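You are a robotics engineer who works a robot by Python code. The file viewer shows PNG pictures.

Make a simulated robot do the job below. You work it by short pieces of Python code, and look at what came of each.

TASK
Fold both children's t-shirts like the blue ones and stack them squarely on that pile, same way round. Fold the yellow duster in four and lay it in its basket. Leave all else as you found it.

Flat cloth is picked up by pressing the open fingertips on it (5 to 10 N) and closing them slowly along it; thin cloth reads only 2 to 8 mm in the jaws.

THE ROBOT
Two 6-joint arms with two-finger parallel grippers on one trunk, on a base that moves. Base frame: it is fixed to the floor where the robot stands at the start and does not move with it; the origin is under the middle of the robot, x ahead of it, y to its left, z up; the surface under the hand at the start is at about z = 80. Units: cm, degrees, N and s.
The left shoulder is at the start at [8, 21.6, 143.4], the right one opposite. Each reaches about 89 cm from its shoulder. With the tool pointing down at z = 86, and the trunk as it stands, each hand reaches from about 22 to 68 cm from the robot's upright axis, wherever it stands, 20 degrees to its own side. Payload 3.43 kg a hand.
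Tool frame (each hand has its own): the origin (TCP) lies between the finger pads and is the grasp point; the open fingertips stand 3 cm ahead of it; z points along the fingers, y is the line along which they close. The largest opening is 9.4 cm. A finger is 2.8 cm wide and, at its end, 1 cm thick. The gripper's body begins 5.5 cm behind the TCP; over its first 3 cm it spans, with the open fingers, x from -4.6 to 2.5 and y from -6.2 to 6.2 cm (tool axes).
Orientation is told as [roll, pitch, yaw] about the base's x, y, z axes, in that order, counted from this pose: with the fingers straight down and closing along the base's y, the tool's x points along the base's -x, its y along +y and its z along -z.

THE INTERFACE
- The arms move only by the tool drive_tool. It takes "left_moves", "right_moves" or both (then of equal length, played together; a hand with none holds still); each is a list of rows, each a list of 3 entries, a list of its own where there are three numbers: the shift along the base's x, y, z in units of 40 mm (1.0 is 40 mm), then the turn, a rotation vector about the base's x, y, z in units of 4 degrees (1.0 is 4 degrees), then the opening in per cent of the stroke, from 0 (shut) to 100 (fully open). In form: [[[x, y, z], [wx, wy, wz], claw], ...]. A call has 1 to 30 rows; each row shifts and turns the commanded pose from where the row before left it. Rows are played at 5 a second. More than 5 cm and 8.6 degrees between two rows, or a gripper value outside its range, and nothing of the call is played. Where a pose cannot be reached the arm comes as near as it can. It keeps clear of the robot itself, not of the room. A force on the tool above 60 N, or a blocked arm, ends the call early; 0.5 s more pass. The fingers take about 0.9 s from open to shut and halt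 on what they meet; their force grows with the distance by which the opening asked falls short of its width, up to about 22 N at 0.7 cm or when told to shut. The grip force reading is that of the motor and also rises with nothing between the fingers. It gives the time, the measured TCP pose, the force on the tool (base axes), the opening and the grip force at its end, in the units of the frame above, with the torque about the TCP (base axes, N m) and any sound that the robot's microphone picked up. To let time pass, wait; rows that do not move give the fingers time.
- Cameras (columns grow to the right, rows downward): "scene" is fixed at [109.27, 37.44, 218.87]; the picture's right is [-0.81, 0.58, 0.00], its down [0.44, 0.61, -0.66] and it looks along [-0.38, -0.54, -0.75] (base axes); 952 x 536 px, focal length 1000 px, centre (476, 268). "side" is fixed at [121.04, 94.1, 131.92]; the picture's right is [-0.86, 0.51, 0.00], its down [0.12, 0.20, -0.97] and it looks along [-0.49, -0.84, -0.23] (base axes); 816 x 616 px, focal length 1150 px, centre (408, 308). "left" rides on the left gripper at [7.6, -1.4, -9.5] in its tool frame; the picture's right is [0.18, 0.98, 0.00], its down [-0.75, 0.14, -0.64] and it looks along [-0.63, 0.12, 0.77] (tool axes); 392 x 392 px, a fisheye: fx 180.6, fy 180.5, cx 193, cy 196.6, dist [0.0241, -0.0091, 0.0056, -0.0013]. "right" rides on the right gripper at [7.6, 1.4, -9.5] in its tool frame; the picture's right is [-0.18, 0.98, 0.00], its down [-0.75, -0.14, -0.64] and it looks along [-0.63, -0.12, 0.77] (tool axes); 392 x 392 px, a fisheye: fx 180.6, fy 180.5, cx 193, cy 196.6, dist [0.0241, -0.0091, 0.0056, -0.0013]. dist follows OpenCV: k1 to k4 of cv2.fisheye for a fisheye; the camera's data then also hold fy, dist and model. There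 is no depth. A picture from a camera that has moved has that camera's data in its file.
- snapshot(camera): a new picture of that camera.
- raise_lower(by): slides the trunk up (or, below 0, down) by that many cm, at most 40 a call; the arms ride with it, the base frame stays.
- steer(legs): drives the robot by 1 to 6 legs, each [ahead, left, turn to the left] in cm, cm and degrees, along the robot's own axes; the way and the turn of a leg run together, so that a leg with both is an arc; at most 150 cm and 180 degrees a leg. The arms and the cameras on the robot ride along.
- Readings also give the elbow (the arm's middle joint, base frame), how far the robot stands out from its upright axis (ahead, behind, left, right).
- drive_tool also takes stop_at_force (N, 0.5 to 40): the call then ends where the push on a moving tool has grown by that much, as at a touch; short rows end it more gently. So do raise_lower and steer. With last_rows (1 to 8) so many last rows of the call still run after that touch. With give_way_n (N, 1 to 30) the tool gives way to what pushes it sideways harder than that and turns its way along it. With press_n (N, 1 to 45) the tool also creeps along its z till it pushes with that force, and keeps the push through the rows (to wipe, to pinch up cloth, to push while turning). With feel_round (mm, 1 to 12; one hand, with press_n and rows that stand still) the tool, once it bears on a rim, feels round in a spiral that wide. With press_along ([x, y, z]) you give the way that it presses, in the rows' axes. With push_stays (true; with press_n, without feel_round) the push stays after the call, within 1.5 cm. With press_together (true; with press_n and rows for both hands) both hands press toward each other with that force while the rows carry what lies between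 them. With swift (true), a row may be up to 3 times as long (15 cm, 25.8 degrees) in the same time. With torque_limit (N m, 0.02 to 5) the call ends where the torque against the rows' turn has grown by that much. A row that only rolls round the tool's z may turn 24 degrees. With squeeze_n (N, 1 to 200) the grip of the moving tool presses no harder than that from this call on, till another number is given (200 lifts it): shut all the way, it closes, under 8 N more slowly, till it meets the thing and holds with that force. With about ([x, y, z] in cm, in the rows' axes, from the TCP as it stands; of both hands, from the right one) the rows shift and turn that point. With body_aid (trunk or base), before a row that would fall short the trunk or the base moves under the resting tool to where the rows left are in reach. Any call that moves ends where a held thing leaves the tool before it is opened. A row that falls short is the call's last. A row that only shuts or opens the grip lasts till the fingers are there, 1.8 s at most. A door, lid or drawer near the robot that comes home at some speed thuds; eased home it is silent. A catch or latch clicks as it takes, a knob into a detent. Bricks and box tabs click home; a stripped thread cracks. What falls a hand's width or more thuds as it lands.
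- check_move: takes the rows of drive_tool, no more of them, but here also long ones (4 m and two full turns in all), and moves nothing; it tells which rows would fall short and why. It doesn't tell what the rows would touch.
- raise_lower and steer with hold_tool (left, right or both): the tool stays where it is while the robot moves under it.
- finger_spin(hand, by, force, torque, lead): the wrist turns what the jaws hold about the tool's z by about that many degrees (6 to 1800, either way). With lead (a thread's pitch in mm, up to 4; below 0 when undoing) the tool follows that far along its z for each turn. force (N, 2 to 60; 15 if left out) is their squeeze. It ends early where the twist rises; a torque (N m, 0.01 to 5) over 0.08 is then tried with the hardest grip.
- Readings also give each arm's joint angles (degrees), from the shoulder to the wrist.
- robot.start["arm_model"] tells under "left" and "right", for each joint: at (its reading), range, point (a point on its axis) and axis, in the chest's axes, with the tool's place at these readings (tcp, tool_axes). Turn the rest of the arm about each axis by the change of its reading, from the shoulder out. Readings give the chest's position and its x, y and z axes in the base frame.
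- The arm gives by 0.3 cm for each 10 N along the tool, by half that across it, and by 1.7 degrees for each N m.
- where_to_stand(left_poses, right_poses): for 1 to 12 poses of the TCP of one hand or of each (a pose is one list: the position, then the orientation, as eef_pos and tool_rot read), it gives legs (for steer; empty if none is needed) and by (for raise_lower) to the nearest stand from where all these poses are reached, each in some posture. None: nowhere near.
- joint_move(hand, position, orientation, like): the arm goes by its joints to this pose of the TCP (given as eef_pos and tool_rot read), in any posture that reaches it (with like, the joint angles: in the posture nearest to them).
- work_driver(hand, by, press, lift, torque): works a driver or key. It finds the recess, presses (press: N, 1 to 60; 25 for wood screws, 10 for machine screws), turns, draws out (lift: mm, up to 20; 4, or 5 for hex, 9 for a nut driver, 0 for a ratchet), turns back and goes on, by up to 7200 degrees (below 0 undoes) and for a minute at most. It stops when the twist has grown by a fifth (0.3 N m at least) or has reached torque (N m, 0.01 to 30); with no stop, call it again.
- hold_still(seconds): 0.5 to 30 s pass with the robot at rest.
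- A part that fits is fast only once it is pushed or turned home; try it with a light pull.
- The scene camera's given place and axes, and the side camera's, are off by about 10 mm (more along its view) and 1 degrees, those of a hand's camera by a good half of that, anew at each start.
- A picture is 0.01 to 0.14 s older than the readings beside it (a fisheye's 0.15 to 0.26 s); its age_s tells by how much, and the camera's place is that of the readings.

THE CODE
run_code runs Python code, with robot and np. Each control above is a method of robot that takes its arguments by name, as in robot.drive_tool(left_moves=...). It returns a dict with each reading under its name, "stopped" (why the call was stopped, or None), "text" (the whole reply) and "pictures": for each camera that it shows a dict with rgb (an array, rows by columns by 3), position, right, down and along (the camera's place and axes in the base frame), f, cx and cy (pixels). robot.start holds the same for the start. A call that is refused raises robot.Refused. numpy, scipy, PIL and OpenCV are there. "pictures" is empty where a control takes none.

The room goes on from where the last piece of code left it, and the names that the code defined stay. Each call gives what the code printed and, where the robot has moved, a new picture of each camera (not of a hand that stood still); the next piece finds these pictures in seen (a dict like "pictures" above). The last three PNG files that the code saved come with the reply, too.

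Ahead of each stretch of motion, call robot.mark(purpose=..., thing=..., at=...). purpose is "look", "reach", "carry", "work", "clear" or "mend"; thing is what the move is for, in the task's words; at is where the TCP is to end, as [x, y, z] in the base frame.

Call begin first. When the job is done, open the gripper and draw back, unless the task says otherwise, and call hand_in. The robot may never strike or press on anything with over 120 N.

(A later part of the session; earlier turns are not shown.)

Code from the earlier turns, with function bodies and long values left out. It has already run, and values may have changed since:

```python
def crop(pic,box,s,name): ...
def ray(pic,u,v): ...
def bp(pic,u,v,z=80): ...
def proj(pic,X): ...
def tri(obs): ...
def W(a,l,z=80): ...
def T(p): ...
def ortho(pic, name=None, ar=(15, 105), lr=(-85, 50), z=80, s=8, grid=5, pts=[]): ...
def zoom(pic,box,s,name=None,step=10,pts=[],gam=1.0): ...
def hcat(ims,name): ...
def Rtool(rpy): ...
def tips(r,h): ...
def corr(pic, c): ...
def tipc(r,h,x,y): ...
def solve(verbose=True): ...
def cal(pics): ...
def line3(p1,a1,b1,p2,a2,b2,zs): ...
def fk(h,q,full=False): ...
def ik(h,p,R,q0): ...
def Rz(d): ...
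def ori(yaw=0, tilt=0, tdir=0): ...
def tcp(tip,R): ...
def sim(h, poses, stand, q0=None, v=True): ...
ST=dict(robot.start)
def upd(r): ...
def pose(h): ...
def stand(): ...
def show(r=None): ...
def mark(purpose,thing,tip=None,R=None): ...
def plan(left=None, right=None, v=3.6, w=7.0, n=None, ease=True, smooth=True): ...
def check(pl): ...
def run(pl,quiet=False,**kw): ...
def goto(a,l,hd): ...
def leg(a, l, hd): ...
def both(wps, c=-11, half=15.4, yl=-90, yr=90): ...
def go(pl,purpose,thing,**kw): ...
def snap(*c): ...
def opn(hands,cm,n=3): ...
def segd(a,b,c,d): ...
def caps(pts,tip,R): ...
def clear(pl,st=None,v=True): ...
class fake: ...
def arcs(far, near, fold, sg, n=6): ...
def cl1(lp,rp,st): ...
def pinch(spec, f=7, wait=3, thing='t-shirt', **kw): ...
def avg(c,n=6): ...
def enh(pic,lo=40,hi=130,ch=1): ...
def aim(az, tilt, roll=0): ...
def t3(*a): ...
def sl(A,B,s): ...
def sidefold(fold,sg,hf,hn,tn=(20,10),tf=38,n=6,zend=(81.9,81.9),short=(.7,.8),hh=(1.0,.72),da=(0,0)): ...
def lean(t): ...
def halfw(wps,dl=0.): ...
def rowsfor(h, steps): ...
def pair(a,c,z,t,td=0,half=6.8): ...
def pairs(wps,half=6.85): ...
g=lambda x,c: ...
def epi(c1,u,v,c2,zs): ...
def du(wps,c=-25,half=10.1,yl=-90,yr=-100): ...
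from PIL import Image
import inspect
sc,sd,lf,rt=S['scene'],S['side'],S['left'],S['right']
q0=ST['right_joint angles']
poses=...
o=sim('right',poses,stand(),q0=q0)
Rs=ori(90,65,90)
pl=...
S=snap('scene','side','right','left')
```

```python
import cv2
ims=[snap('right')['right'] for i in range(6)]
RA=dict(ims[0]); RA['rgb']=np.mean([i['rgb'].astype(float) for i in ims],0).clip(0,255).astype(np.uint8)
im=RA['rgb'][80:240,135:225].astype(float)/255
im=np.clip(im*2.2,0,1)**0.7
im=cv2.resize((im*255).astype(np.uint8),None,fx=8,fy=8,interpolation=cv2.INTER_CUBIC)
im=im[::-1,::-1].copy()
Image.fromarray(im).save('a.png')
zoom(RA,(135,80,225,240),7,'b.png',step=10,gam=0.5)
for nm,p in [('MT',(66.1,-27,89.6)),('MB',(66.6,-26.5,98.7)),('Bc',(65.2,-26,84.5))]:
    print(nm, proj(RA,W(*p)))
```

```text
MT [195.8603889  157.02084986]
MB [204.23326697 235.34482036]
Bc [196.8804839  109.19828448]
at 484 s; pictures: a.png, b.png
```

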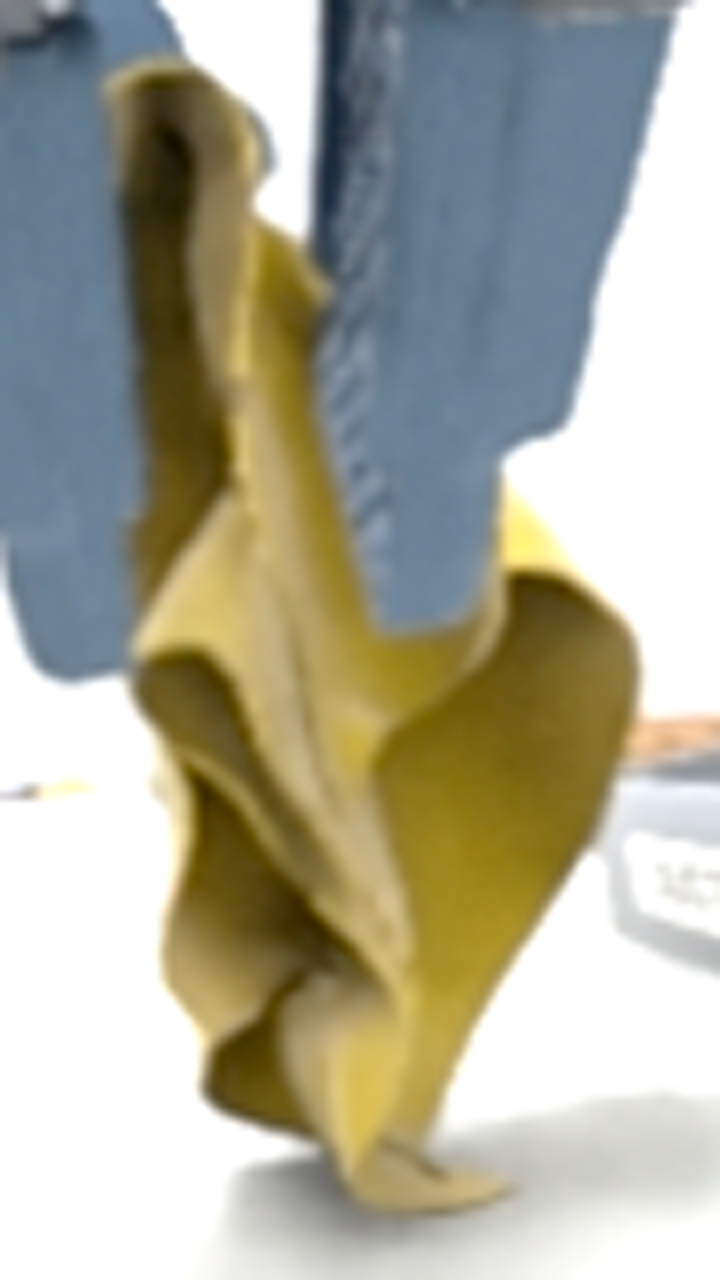

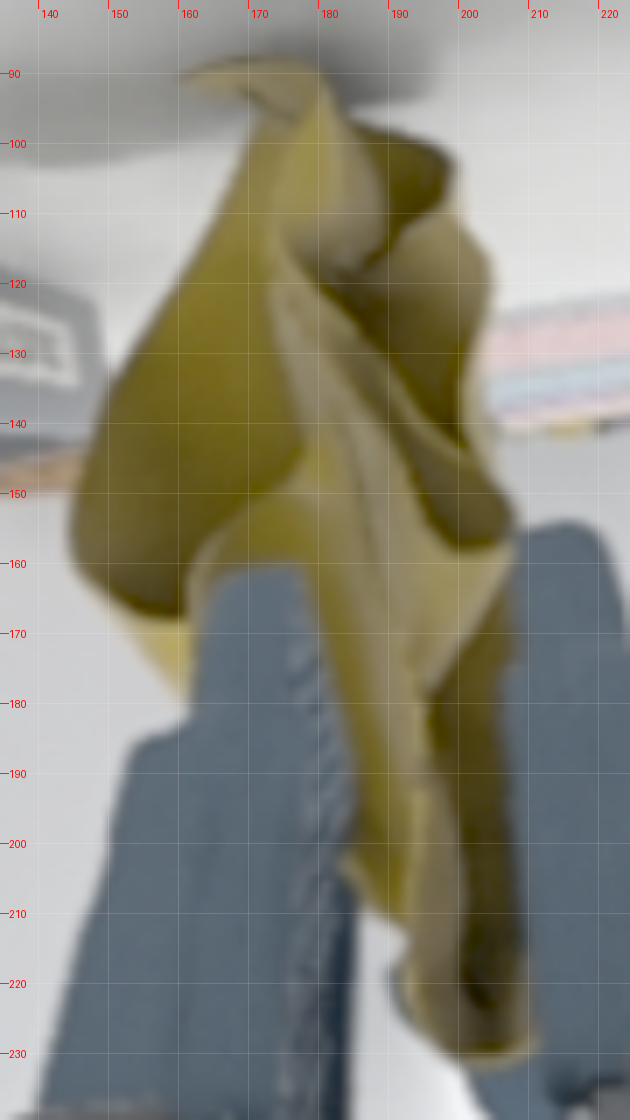

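```python
rt_old=rt; lf=S['left']
print('MT top', t3((RA,202,158),(lf,259,90)), t3((RA,202,158),(rt_old,307,212)))
print('MT top all', t3((RA,202,158),(lf,259,90),(rt_old,307,212)))
print('MT near side', t3((RA,208,154),(lf,267,96)))
print('B2 corner', t3((RA,177,146),(rt_old,307,221)))
print('bulge top', t3((RA,156,168),(rt_old,307,221)))
print('B1 corner', t3((RA,199,109),(lf,273,100)), t3((RA,205,118),(lf,275,102)), t3((RA,188,116),(lf,272,99)))
print('MB', t3((RA,203,232),(lf,207,87)))
ims=[snap('left')['left'] for i in range(6)]
LA=dict(ims[0]); LA['rgb']=np.mean([i['rgb'].astype(float) for i in ims],0).clip(0,255).astype(np.uint8)
zoom(LA,(200,10,300,130),9,'c.png',step=10,gam=0.8,pts=[])
for nm,p in [('tip',pose('right')[0])]:
    print(nm, proj(LA,W(*p)), proj(RA,W(*p)))
```

```text
MT top (array([ 65.6, -27. ,  89.8]), ([array([-1.1,  0.5]), array([1.2, 0.2])],)) (array([ 65.5, -27.3,  89.8]), ([array([ 0. , -0.2]), array([0. , 0.1])],))
MT top all (array([ 65.6, -27.1,  89.8]), ([array([-1.4, -0.1]), array([ 1.2, -0.6]), array([0.5, 0.1])],))
MT near side (array([ 64.9, -26.5,  89.5]), ([array([-0.4,  0.2]), array([0.5, 0.1])],))
B2 corner (array([ 68.2, -26.3,  89.5]), ([array([-0.5, 12.7]), array([-1.7, -6.2])],))
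bulge top (array([ 71.1, -24.7,  90.2]), ([array([-0. ,  0.2]), array([-0. , -0.1])],))
B1 corner (array([ 65.1, -26. ,  84.5]), ([array([-0.7,  0.3]), array([0.7, 0.1])],)) (array([ 64.6, -25.8,  85.6]), ([array([-0.8,  0.2]), array([0.7, 0.1])],)) (array([ 65.7, -26.1,  85. ]), ([array([ 4.7, -1.7]), array([-4.1, -0.8])],))
MB (array([ 66.8, -26.9,  98.2]), ([array([-1.2,  1. ]), array([2.7, 0.9])],))
tip [255.48453191  46.20068676] [194.67589745 172.10512468]
at 484 s; pictures: c.png
```

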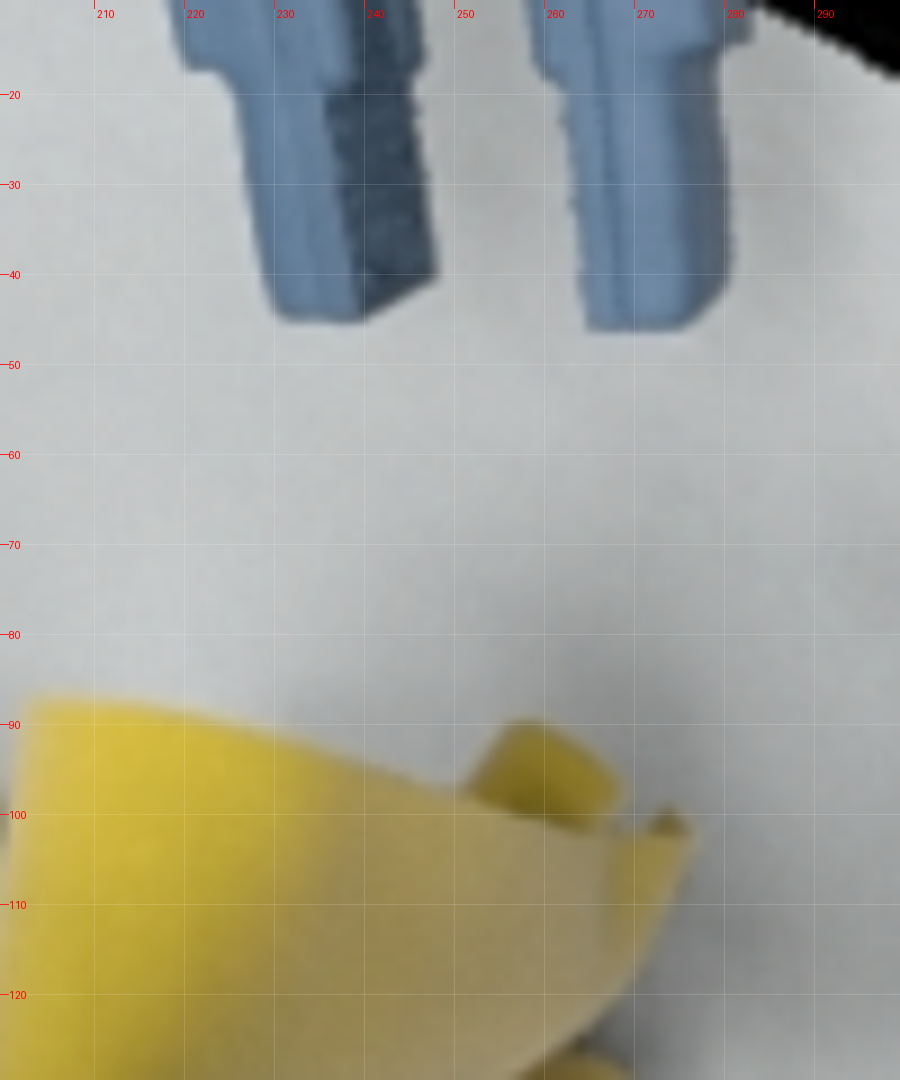

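```python
from scipy.spatial.transform import Rotation as Rot_
def Rax(ax,deg): return Rot_.from_rotvec(np.array(ax,float)*np.radians(deg)).as_matrix()
pL,RL=pose('left'); RL_keep=RL.copy(); pL_keep=pL.copy()
pl=plan(left=[(pL+[0,0.3,0],Rax((1,0,0),12)@RL,0)],right=[((65.7,-29.0,89.6),ori(90,68,90),2.2)],n=6)
print(clear(pl))
r=go(pl,'mend','yellow duster')
def sa(c,n=5):
    ims=[snap(c)[c] for i in range(n)]
    X=dict(ims[0]); X['rgb']=np.mean([i['rgb'].astype(float) for i in ims],0).clip(0,255).astype(np.uint8); return X
RA=sa('right'); LA=sa('left')
zoom(RA,(135,70,235,240),6,'b.png',step=10,gam=0.5)
zoom(LA,(180,10,310,150),7,'c.png',step=10,gam=0.8)
```

```text
clear [11, 11, 11, 11, 10, 10, 10]
left err max 0.0 dq max [1. 0. 1. 3. 1. 1.] end q [-28.  15. 112. -20. -99.  94.]
right err max 0.0 dq max [1. 0. 1. 1. 1. 0.] end q [  5.  19.  71.  68. -95. -92.]
10.02843837010444
left tip [ 67.9 -20.1  98.6] z [ 0.55  0.09 -0.83] x [-0.2  -0.95 -0.24] open 0.84 gf 17.0 F [0.8, -0.6, -0.8] q [-28.  16. 112. -20. -99.  94.]
right tip [ 65.7 -29.1  89.6] z [ 0.    0.93 -0.38] x [-0.   -0.38 -0.93] open 2.2 gf 0.1 F [-4.1, -1.2, 4.3] q [  6.  18.  71.  68. -95. -92.]
stand [ 1.100e+01 -2.500e+01  1.000e-01  1.354e+02] t 486.1
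at 487 s; pictures: scene, right, left, side, b.png, c.png
```

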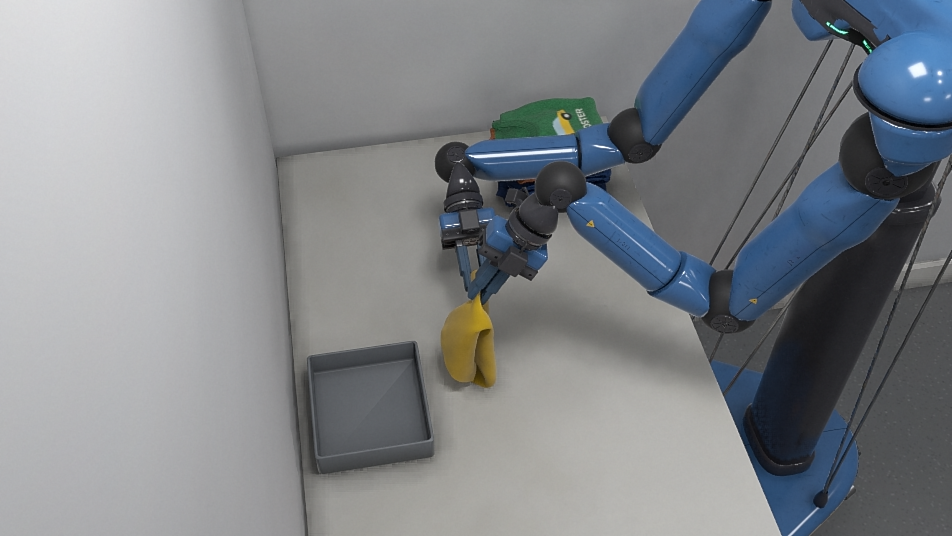

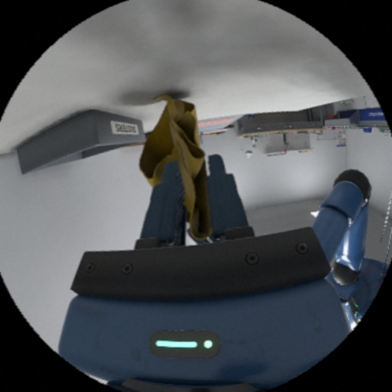

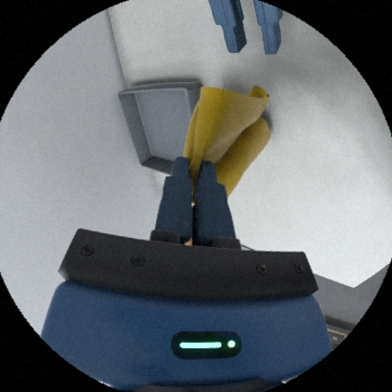

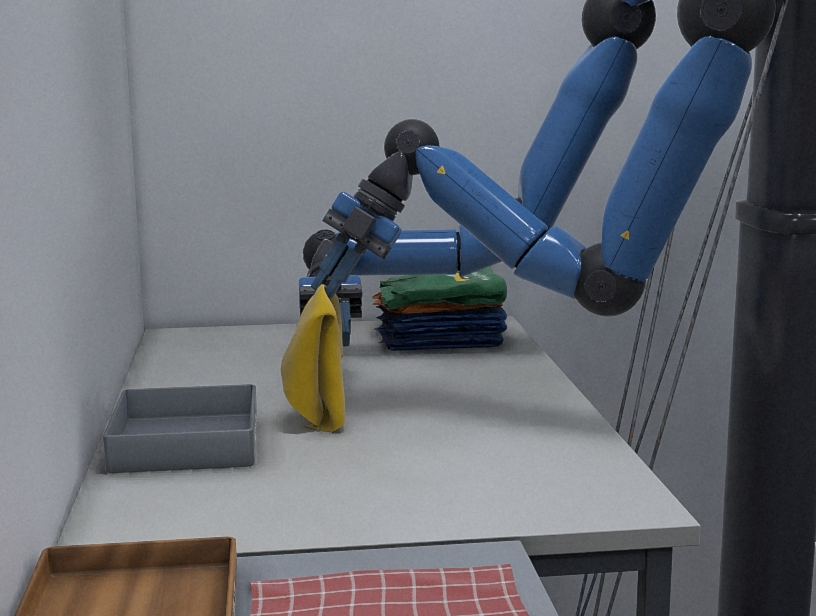

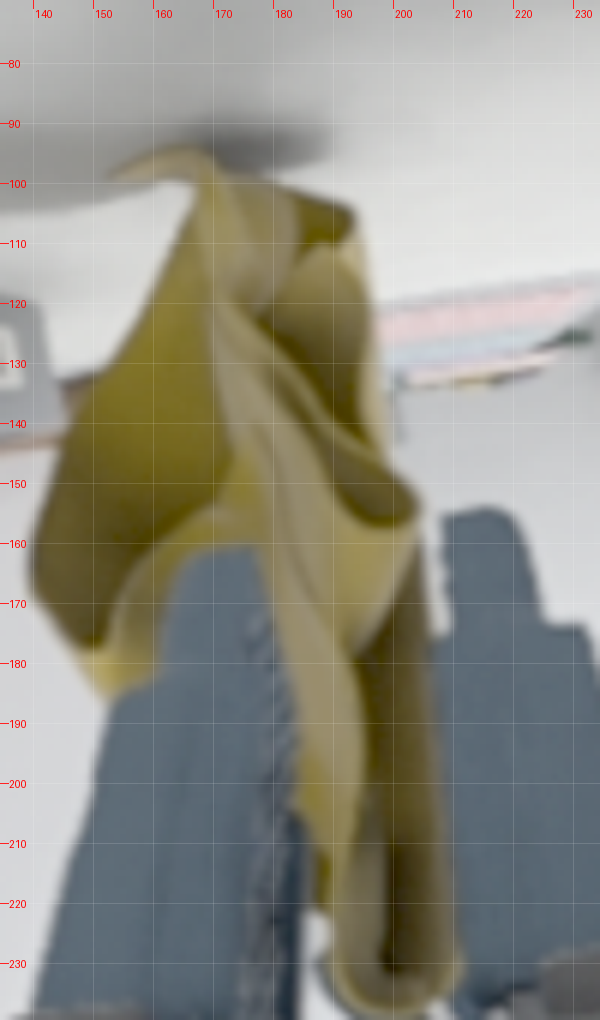

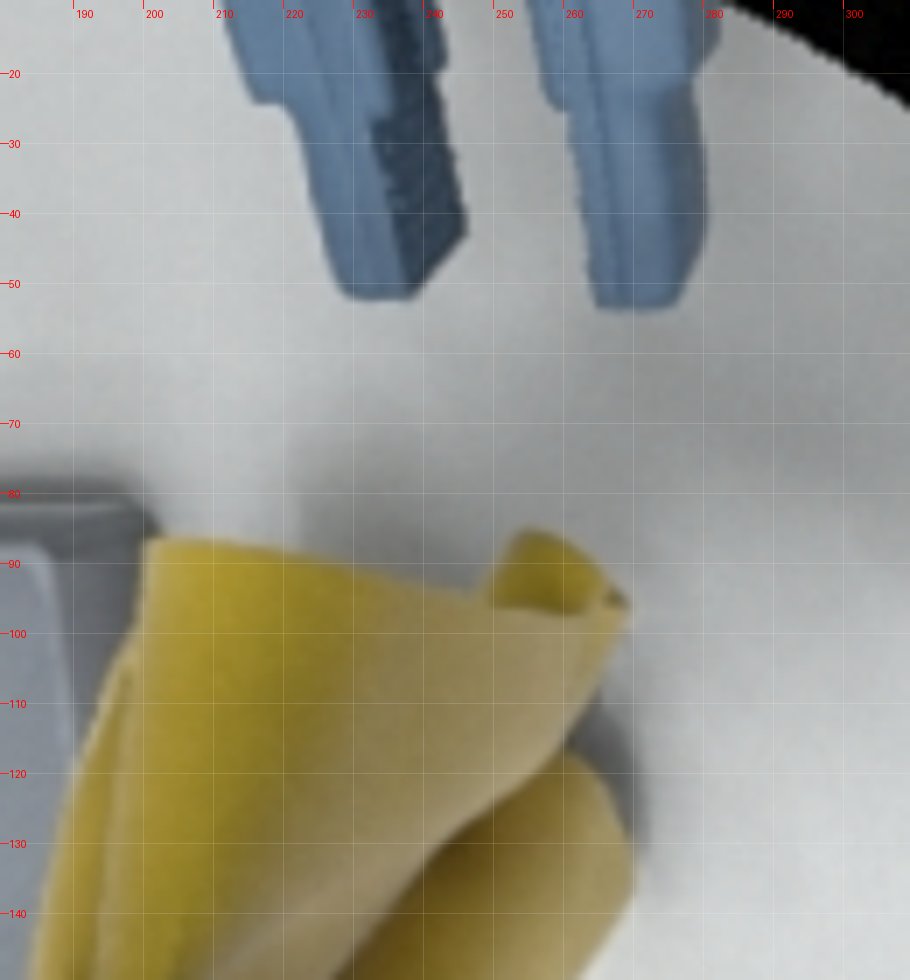

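```python
print('MT top', t3((RA,198,157),(LA,256,86)))
print('MT near', t3((RA,204,153),(LA,265,93)))
print('MT far', t3((RA,191,152),(LA,253,86)))
print('MB', t3((RA,200,238),(LA,205,87)))
print('B1c', t3((RA,193,110),(LA,269,96)))
# B1 edge: find for each left-cam edge pixel best matching right-cam edge pixel
eR=[(209,225),(207,200),(205,180),(204,165),(203,155),(200,146),(198,135),(197,122)]
eL=[(225,90),(235,92.5),(242,94),(250,96),(256,97),(262,97)]
for u,v in eL:
    best=None
    for i in range(len(eR)-1):
        for s in np.linspace(0,1,8):
            q=np.array(eR[i])*(1-s)+np.array(eR[i+1])*s
            p,res=t3((RA,*q),(LA,u,v)); e=sum(np.linalg.norm(x) for x in res[0])
            if best is None or e<best[0]: best=(e,p,q)
    print((u,v),np.round(best[0],1),best[1],np.round(best[2]))
p,R=pose('right')
for sx in (-1.4,1.4):
    for sy in (-1.1,1.1):
        c=p+R[:,0]*sx+R[:,1]*sy; print(np.round(c,1), np.round(proj(LA,W(*c)),1), np.round(proj(RA,W(*c)),1))
```

```text
MT top (array([ 65.7, -25.1,  88.9]), ([array([-2.1,  0.9]), array([2.3, 0.3])],))
MT near (array([ 64.9, -24.4,  88.6]), ([array([-0.9,  0.4]), array([1. , 0.1])],))
MT far (array([ 66.2, -24.9,  88.3]), ([array([-1.5,  0.7]), array([1.6, 0.3])],))
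MB (array([ 66.7, -26.4,  97.3]), ([array([-1. ,  0.8]), array([2.2, 0.6])],))
B1c (array([ 65.4, -23. ,  83.8]), ([array([-1.5,  0.6]), array([1.4, 0.2])],))
(225, 90) 7.4 [ 65.7 -26.   96.1] [209. 225.]
(235, 92.5) 0.9 [ 65.4 -25.9  96. ] [209. 225.]
(242, 94) 0.6 [ 65.4 -25.5  94.6] [208. 211.]
(250, 96) 0.5 [ 65.2 -25.   93.2] [207. 197.]
(256, 97) 0.3 [ 65.2 -24.6  91.4] [205. 180.]
(262, 97) 0.0 [ 65.  -24.2  89.9] [204. 165.]
[ 66.8 -28.6  90.9] [240.   51.9] [185.  187.9]
[ 64.6 -28.6  90.9] [264.9  52.9] [211. 184.]
[ 66.8 -29.6  88.3] [248.5  41.9] [177.2 159. ]
[ 64.6 -29.6  88.3] [270.9  42.7] [206.1 154.1]
at 487 s; pictures: none, as the robot has not moved
```

```python
for l_,t_ in ((-24.1,74),(-23.9,74),(-24.0,78),(-23.8,78)):
    p=np.array([65.6,l_,88.5]);R=ori(90,t_,90)
    print(l_,t_,[np.round(proj(LA,W(*(p+R[:,0]*sx+R[:,1]*sy))),1).tolist() for sx in (-1.4,0,1.4) for sy in (-0.2,0.2)])
R=ori(90,74,90);p=np.array([65.6,-24,88.5])
print('cam',p+R@np.array([7.6,1.4,-12.5]))
o=sim('right',[(p,R)],stand(),q0=ST['right_joint angles']); print(np.round(o[0][2],1))
```

```text
-24.1 74 [[254.1, 100.9], [258.0, 101.5], [257.8, 94.6], [261.5, 95.1], [261.1, 88.9], [264.6, 89.4]]
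-23.9 74 [[254.1, 102.8], [257.9, 103.4], [257.8, 96.4], [261.4, 96.9], [261.1, 90.6], [264.6, 91.1]]
-24.0 78 [[254.0, 101.0], [257.9, 101.6], [257.8, 95.5], [261.5, 96.0], [261.1, 90.5], [264.6, 91.0]]
-23.8 78 [[254.0, 102.9], [257.9, 103.5], [257.7, 97.3], [261.4, 97.8], [261.1, 92.3], [264.6, 92.7]]
cam [ 64.2        -38.1106151   84.63987806]
right [ 66. -24.  88.] q [  0.  19.  64.  74. -88. -97.] err 0.0 elb [ 35. -47. 102.] wr [ 66. -47.  95.]
[[ 19.  -46.5 145.6]
 [ 19.  -46.5 135.5]
 [ 22.6 -46.5 125.2]
 [ 34.5 -46.5 102.5]
 [ 44.2 -46.6  97.6]
 [ 65.6 -46.6  95. ]
 [ 65.6 -39.9  93.1]]
at 487 s; pictures: none, as the robot has not moved
```

```python
R=ori(90,76,90);p=np.array([65.6,-24.55,88.35])
print([np.round(proj(LA,W(*(p+R[:,0]*sx+R[:,1]*sy))),1).tolist() for sx in (-1.4,0,1.4) for sy in (-0.2,0.2)])
pl=plan(right=[((65.6,-26.5,88.7),ori(90,74,90),2.2),(p,R,2.2)],v=1.2)
r=go(pl,'mend','yellow duster')
RA=sa('right'); LA=sa('left')
zoom(RA,(135,70,235,240),6,'b.png',step=10,gam=0.5)
zoom(LA,(220,50,300,130),12,'c.png',step=5,gam=0.8)
```

```text
[[254.6, 95.9], [258.5, 96.4], [258.3, 90.2], [262.0, 90.7], [261.6, 85.2], [265.1, 85.6]]
left tip [ 67.9 -20.1  98.6] z [ 0.55  0.09 -0.83] x [-0.2  -0.95 -0.24] open 0.84 gf 17.9 F [0.9, -0.6, -1.3] q [-28.  16. 112. -20. -99.  94.]
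right tip [ 65.6 -24.5  88.3] z [ 0.    0.97 -0.24] x [-0.   -0.24 -0.97] open 2.2 gf 0.1 F [-3.5, -0.6, 4.0] q [  1.  20.  61.  76. -89. -99.]
stand [ 1.100e+01 -2.500e+01  1.000e-01  1.354e+02] t 488.1
at 488 s; pictures: scene, right, side, b.png, c.png
```

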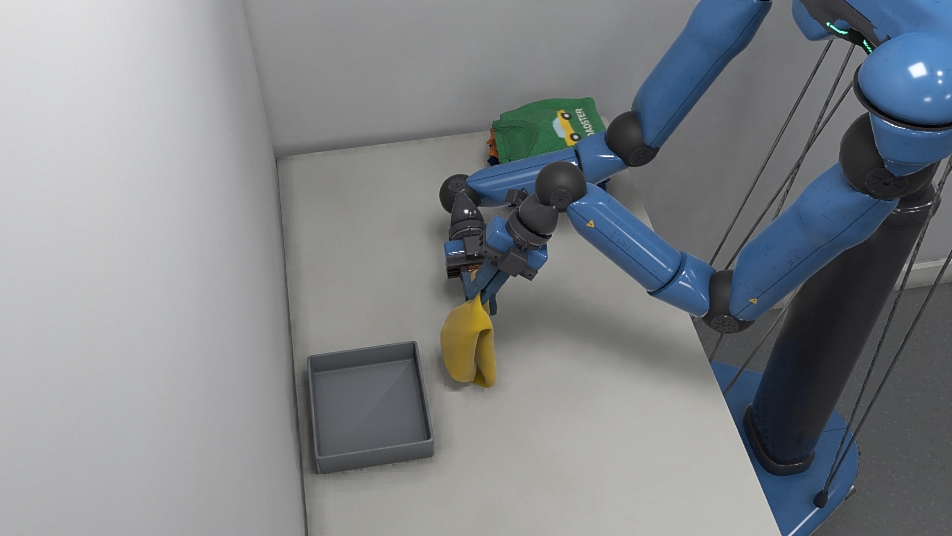

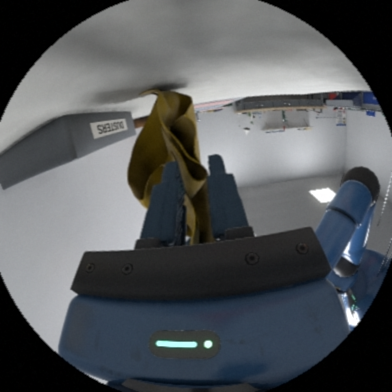

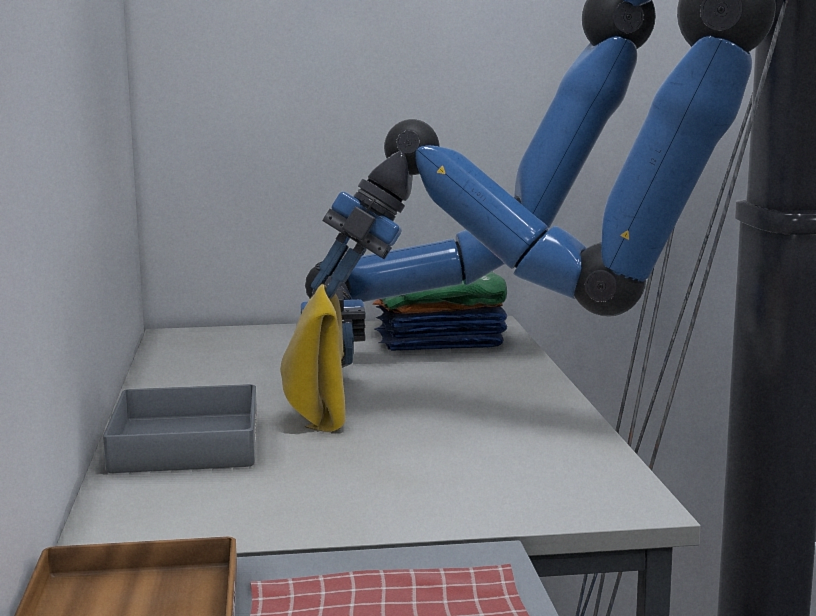

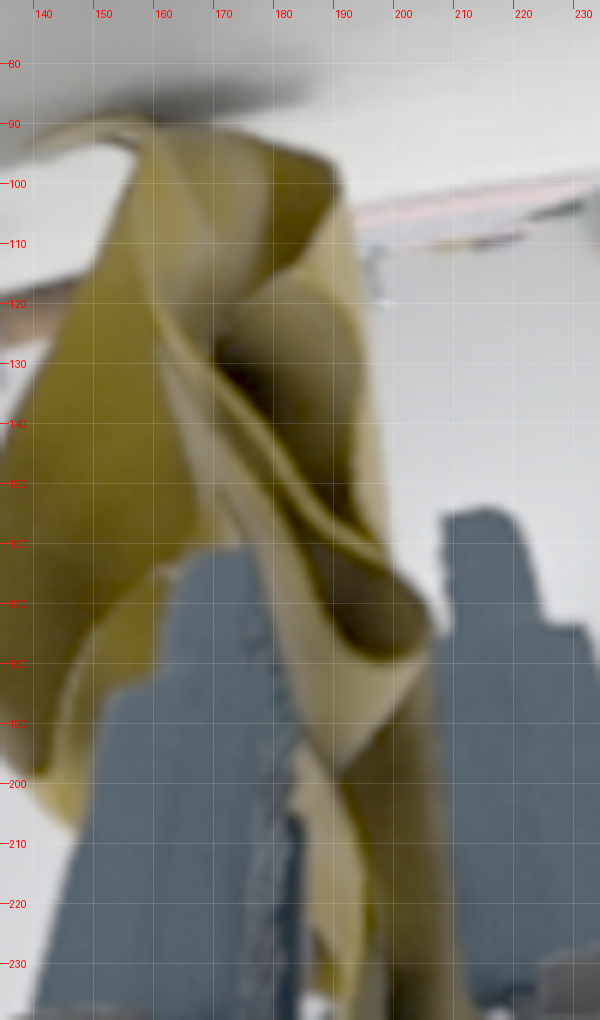

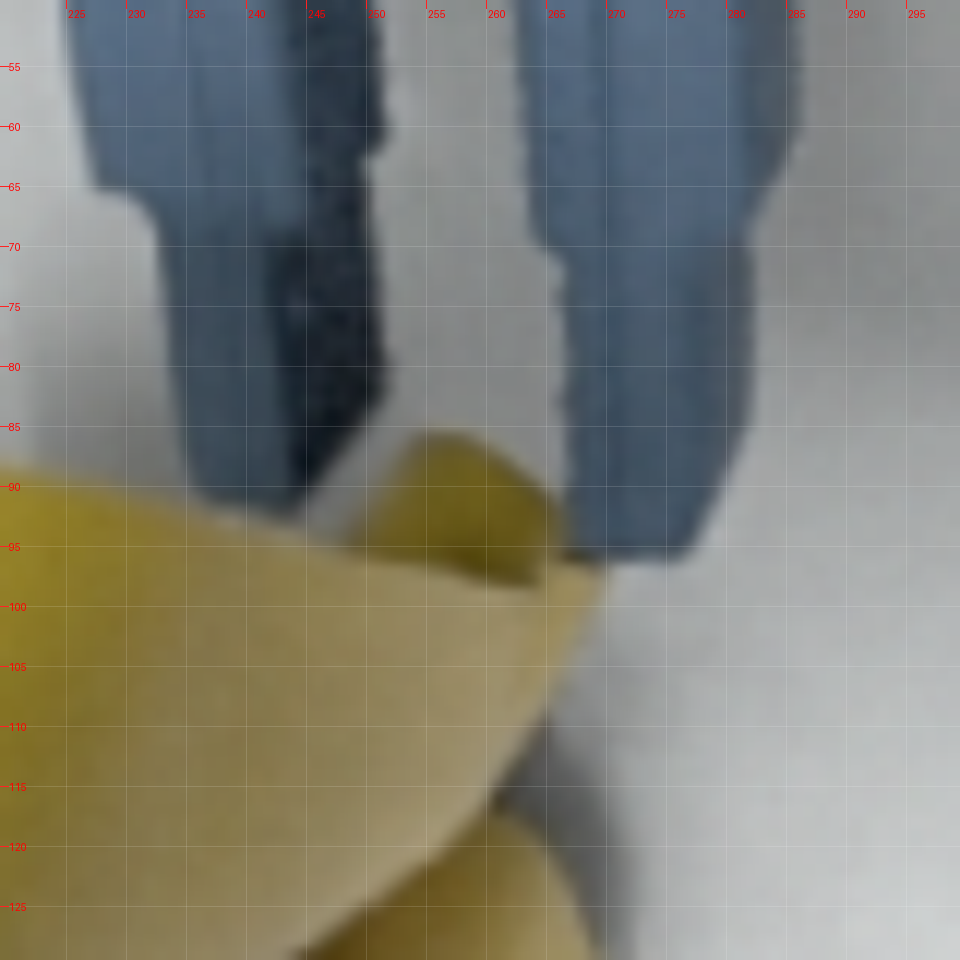

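```python
R=ori(90,76,90);p=np.array([65.55,-24.2,88.0])
pl=plan(right=[(p,R,2.2)],n=2)
r=go(pl,'mend','yellow duster',quiet=True)
opn(['right'],0,n=6)
print(ST['right_opening'],ST['right_grasp_force'],pose('right')[0])
RA=sa('right'); LA=sa('left')
zoom(RA,(135,70,235,240),6,'b.png',step=10,gam=0.5)
zoom(LA,(220,50,300,130),12,'c.png',step=5,gam=0.8)
```

```text
0.25 22.5 [ 65.57345107 -24.26970091  87.98940478]
at 496 s; pictures: scene, right, side, b.png, c.png
```

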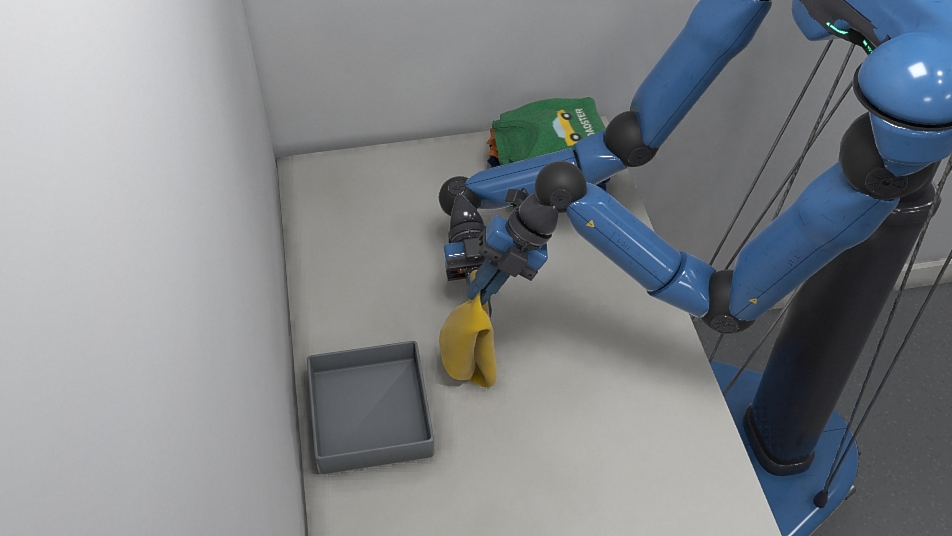

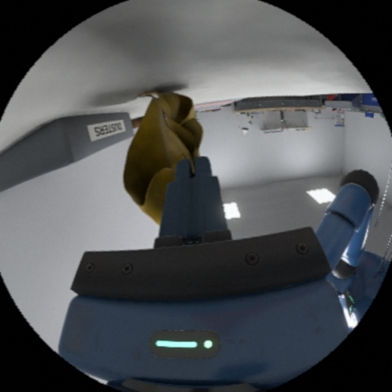

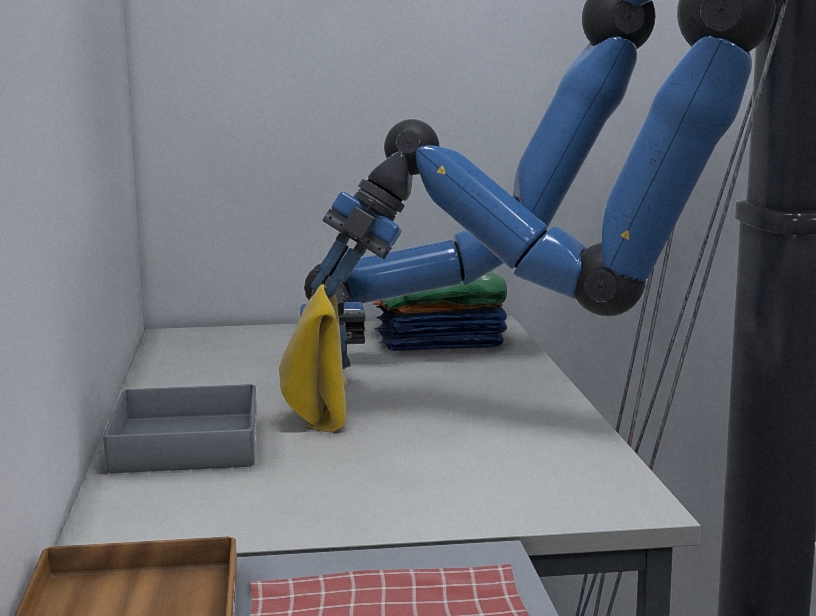

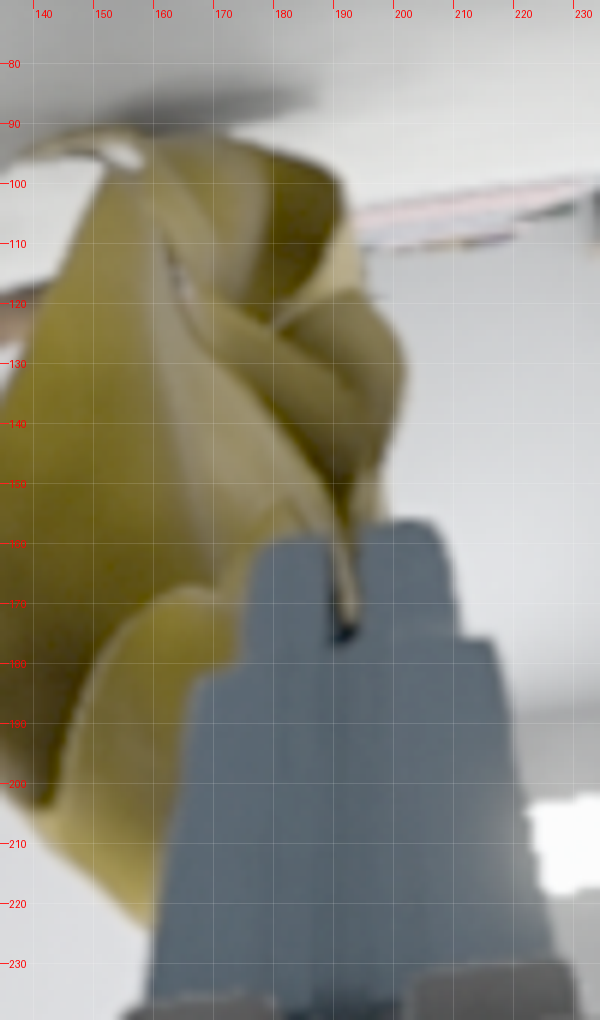

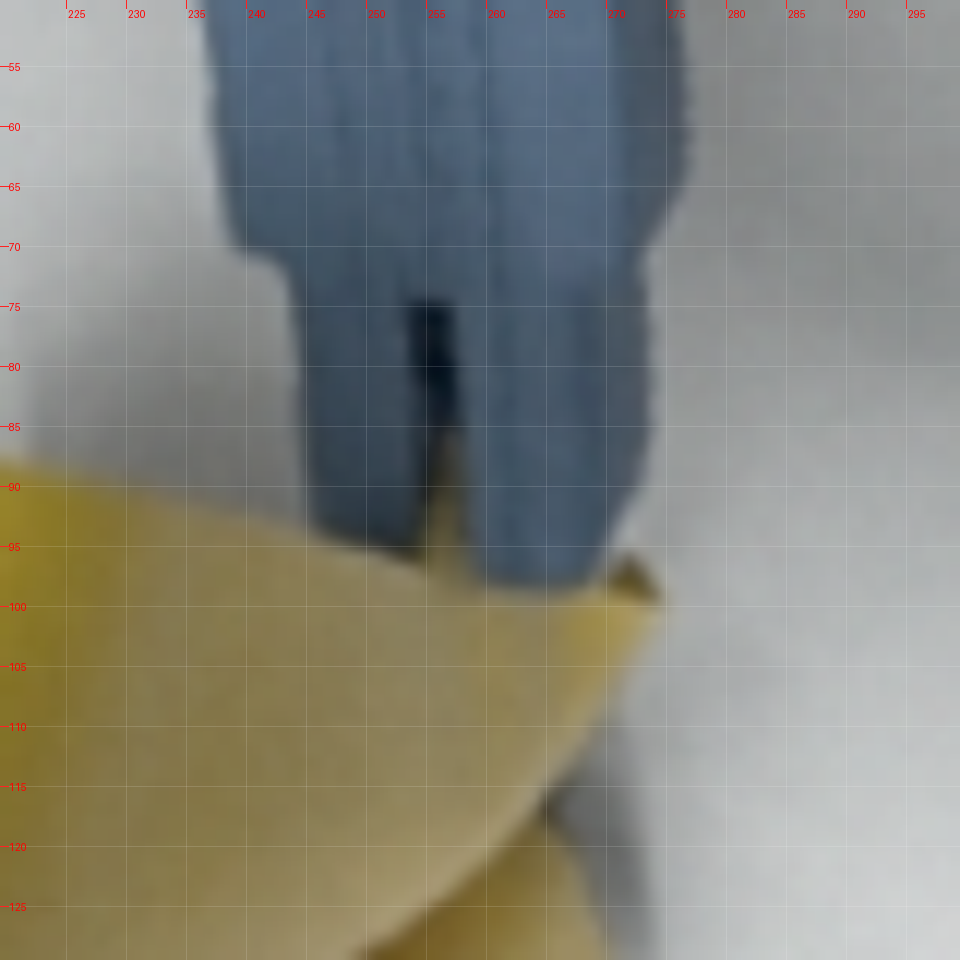

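```python
pl=plan(left=[(pL_keep+[0,0.15,0],Rax((1,0,0),6)@RL_keep,0),(pL_keep,RL_keep,0)],
        right=[((65.7,-26.1,89.8),ori(90,73,90),0),((66.0,-27.3,92.8),ori(90,69,90),0)],n=8)
print(clear(pl))
r=go(pl,'mend','yellow duster')
RA=sa('right'); LA=sa('left')
zoom(RA,(115,50,255,240),5,'b.png',step=10,gam=0.5)
zoom(LA,(180,30,310,170),7,'c.png',step=10,gam=0.8)
```

```text
clear [9, 9, 9, 8, 8, 8, 7, 7, 7]
left err max 0.0 dq max [1. 0. 1. 2. 1. 1.] end q [-23.  13. 115.  -8. -95.  97.]
right err max 0.0 dq max [1. 0. 3. 1. 1. 2.] end q [  3.  19.  76.  69. -95. -87.]
6.63735794751055
left tip [ 68.  -20.4  98.5] z [ 0.56 -0.08 -0.83] x [-0.19 -0.98 -0.04] open 0.84 gf 17.4 F [0.8, 0.1, -1.3] q [-23.  13. 115.  -8. -95.  98.]
right tip [ 66.  -27.3  92.9] z [ 0.01  0.93 -0.36] x [-0.01 -0.36 -0.93] open 0.25 gf 22.4 F [-3.5, -0.2, 2.8] q [  3.  18.  77.  69. -95. -86.]
stand [ 1.100e+01 -2.500e+01  1.000e-01  1.354e+02] t 498.3
at 499 s; pictures: scene, right, left, side, b.png, c.png
```

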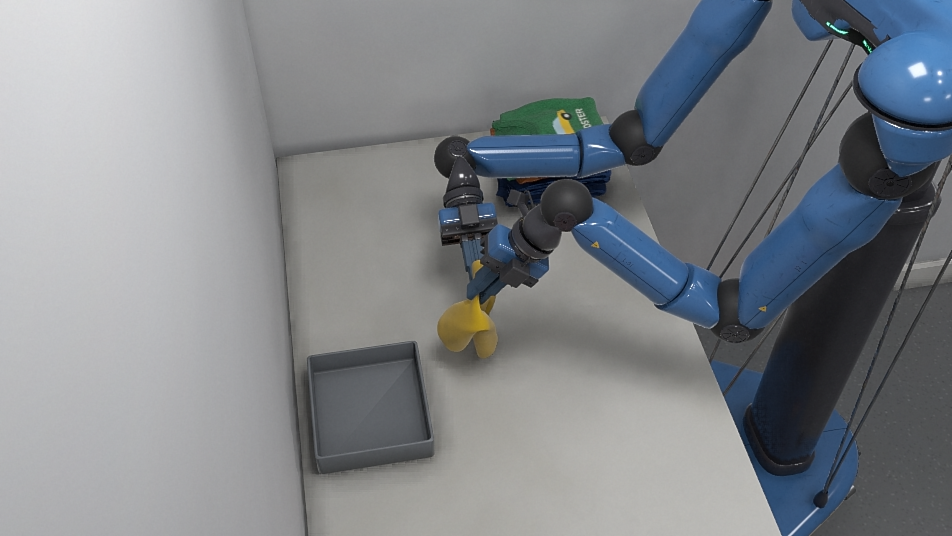

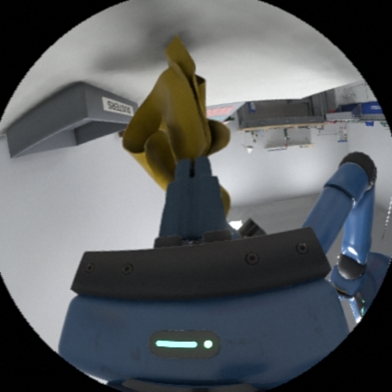

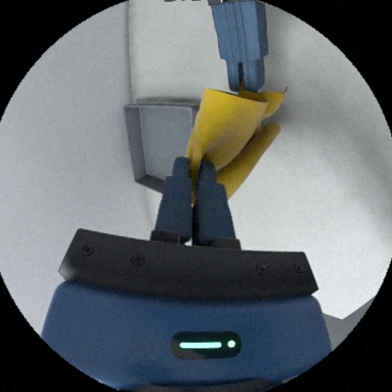

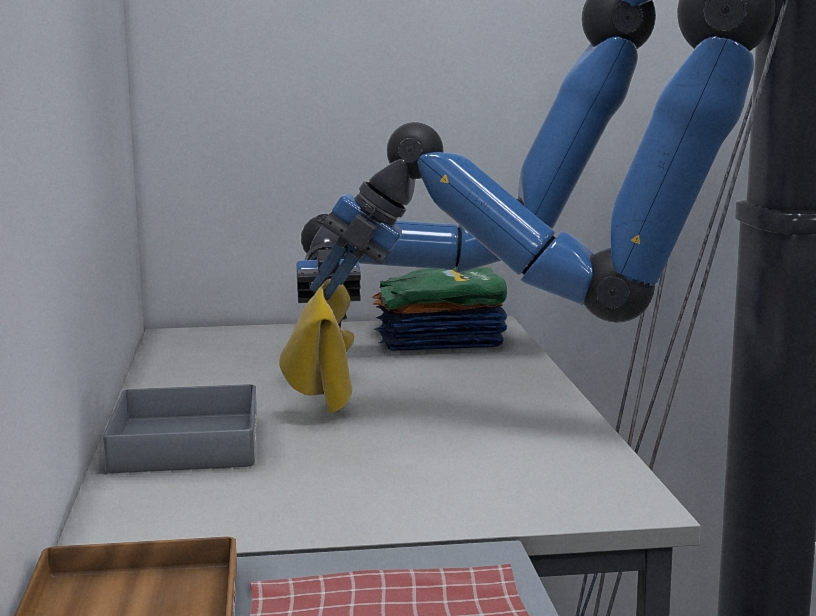

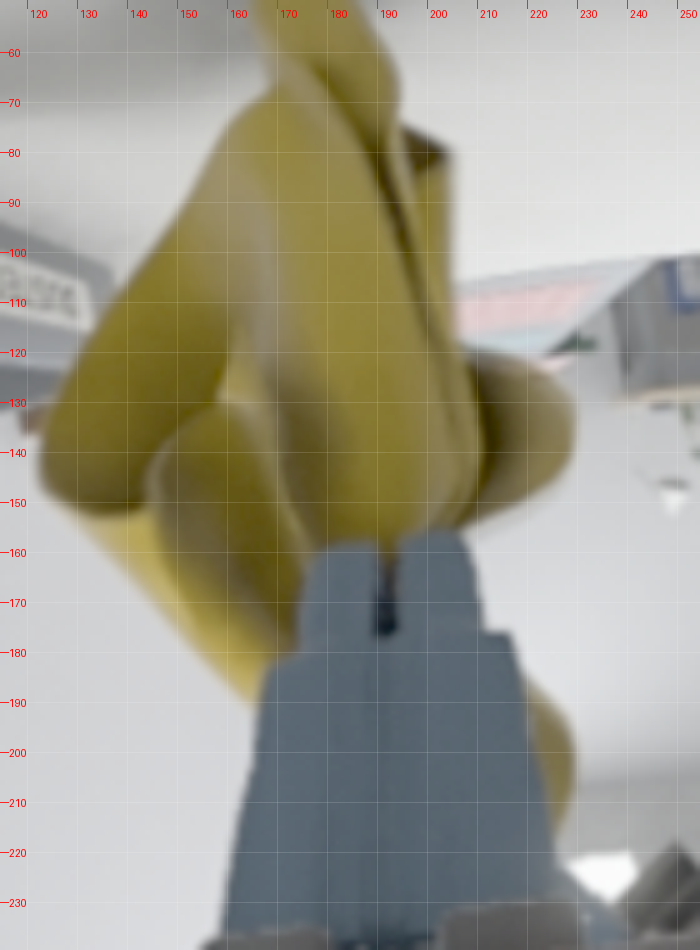

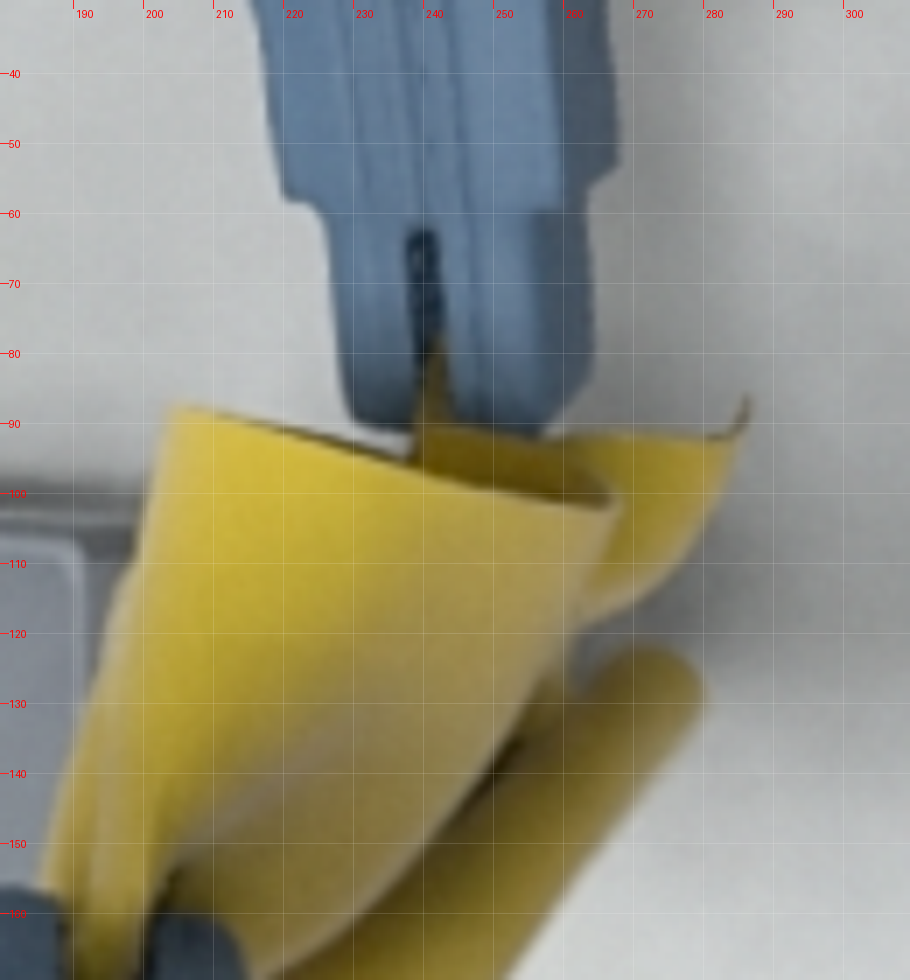

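```python
pl=plan(right=[((65.9,-27.8,90.2),ori(90,72,90),0),((65.8,-27.9,88.0),ori(90,74,90),0)],v=1.0)
r=go(pl,'mend','yellow duster')
RA=sa('right'); LA=sa('left')
zoom(RA,(115,50,255,240),5,'b.png',step=10,gam=0.5)
zoom(LA,(180,30,310,170),7,'c.png',step=10,gam=0.8)
```

```text
left tip [ 68.  -20.5  98.4] z [ 0.56 -0.08 -0.83] x [-0.2  -0.98 -0.04] open 0.84 gf 16.8 F [0.0, -0.7, -2.6] q [-23.  13. 115.  -8. -95.  98.]
right tip [ 65.8 -27.9  88. ] z [ 0.    0.96 -0.28] x [ 0.   -0.28 -0.96] open 0.25 gf 22.1 F [-3.2, 1.6, 4.9] q [  5.  20.  62.  73. -92. -99.]
stand [ 1.100e+01 -2.500e+01  1.000e-01  1.354e+02] t 501.1
at 501 s; pictures: scene, right, side, b.png, c.png
```

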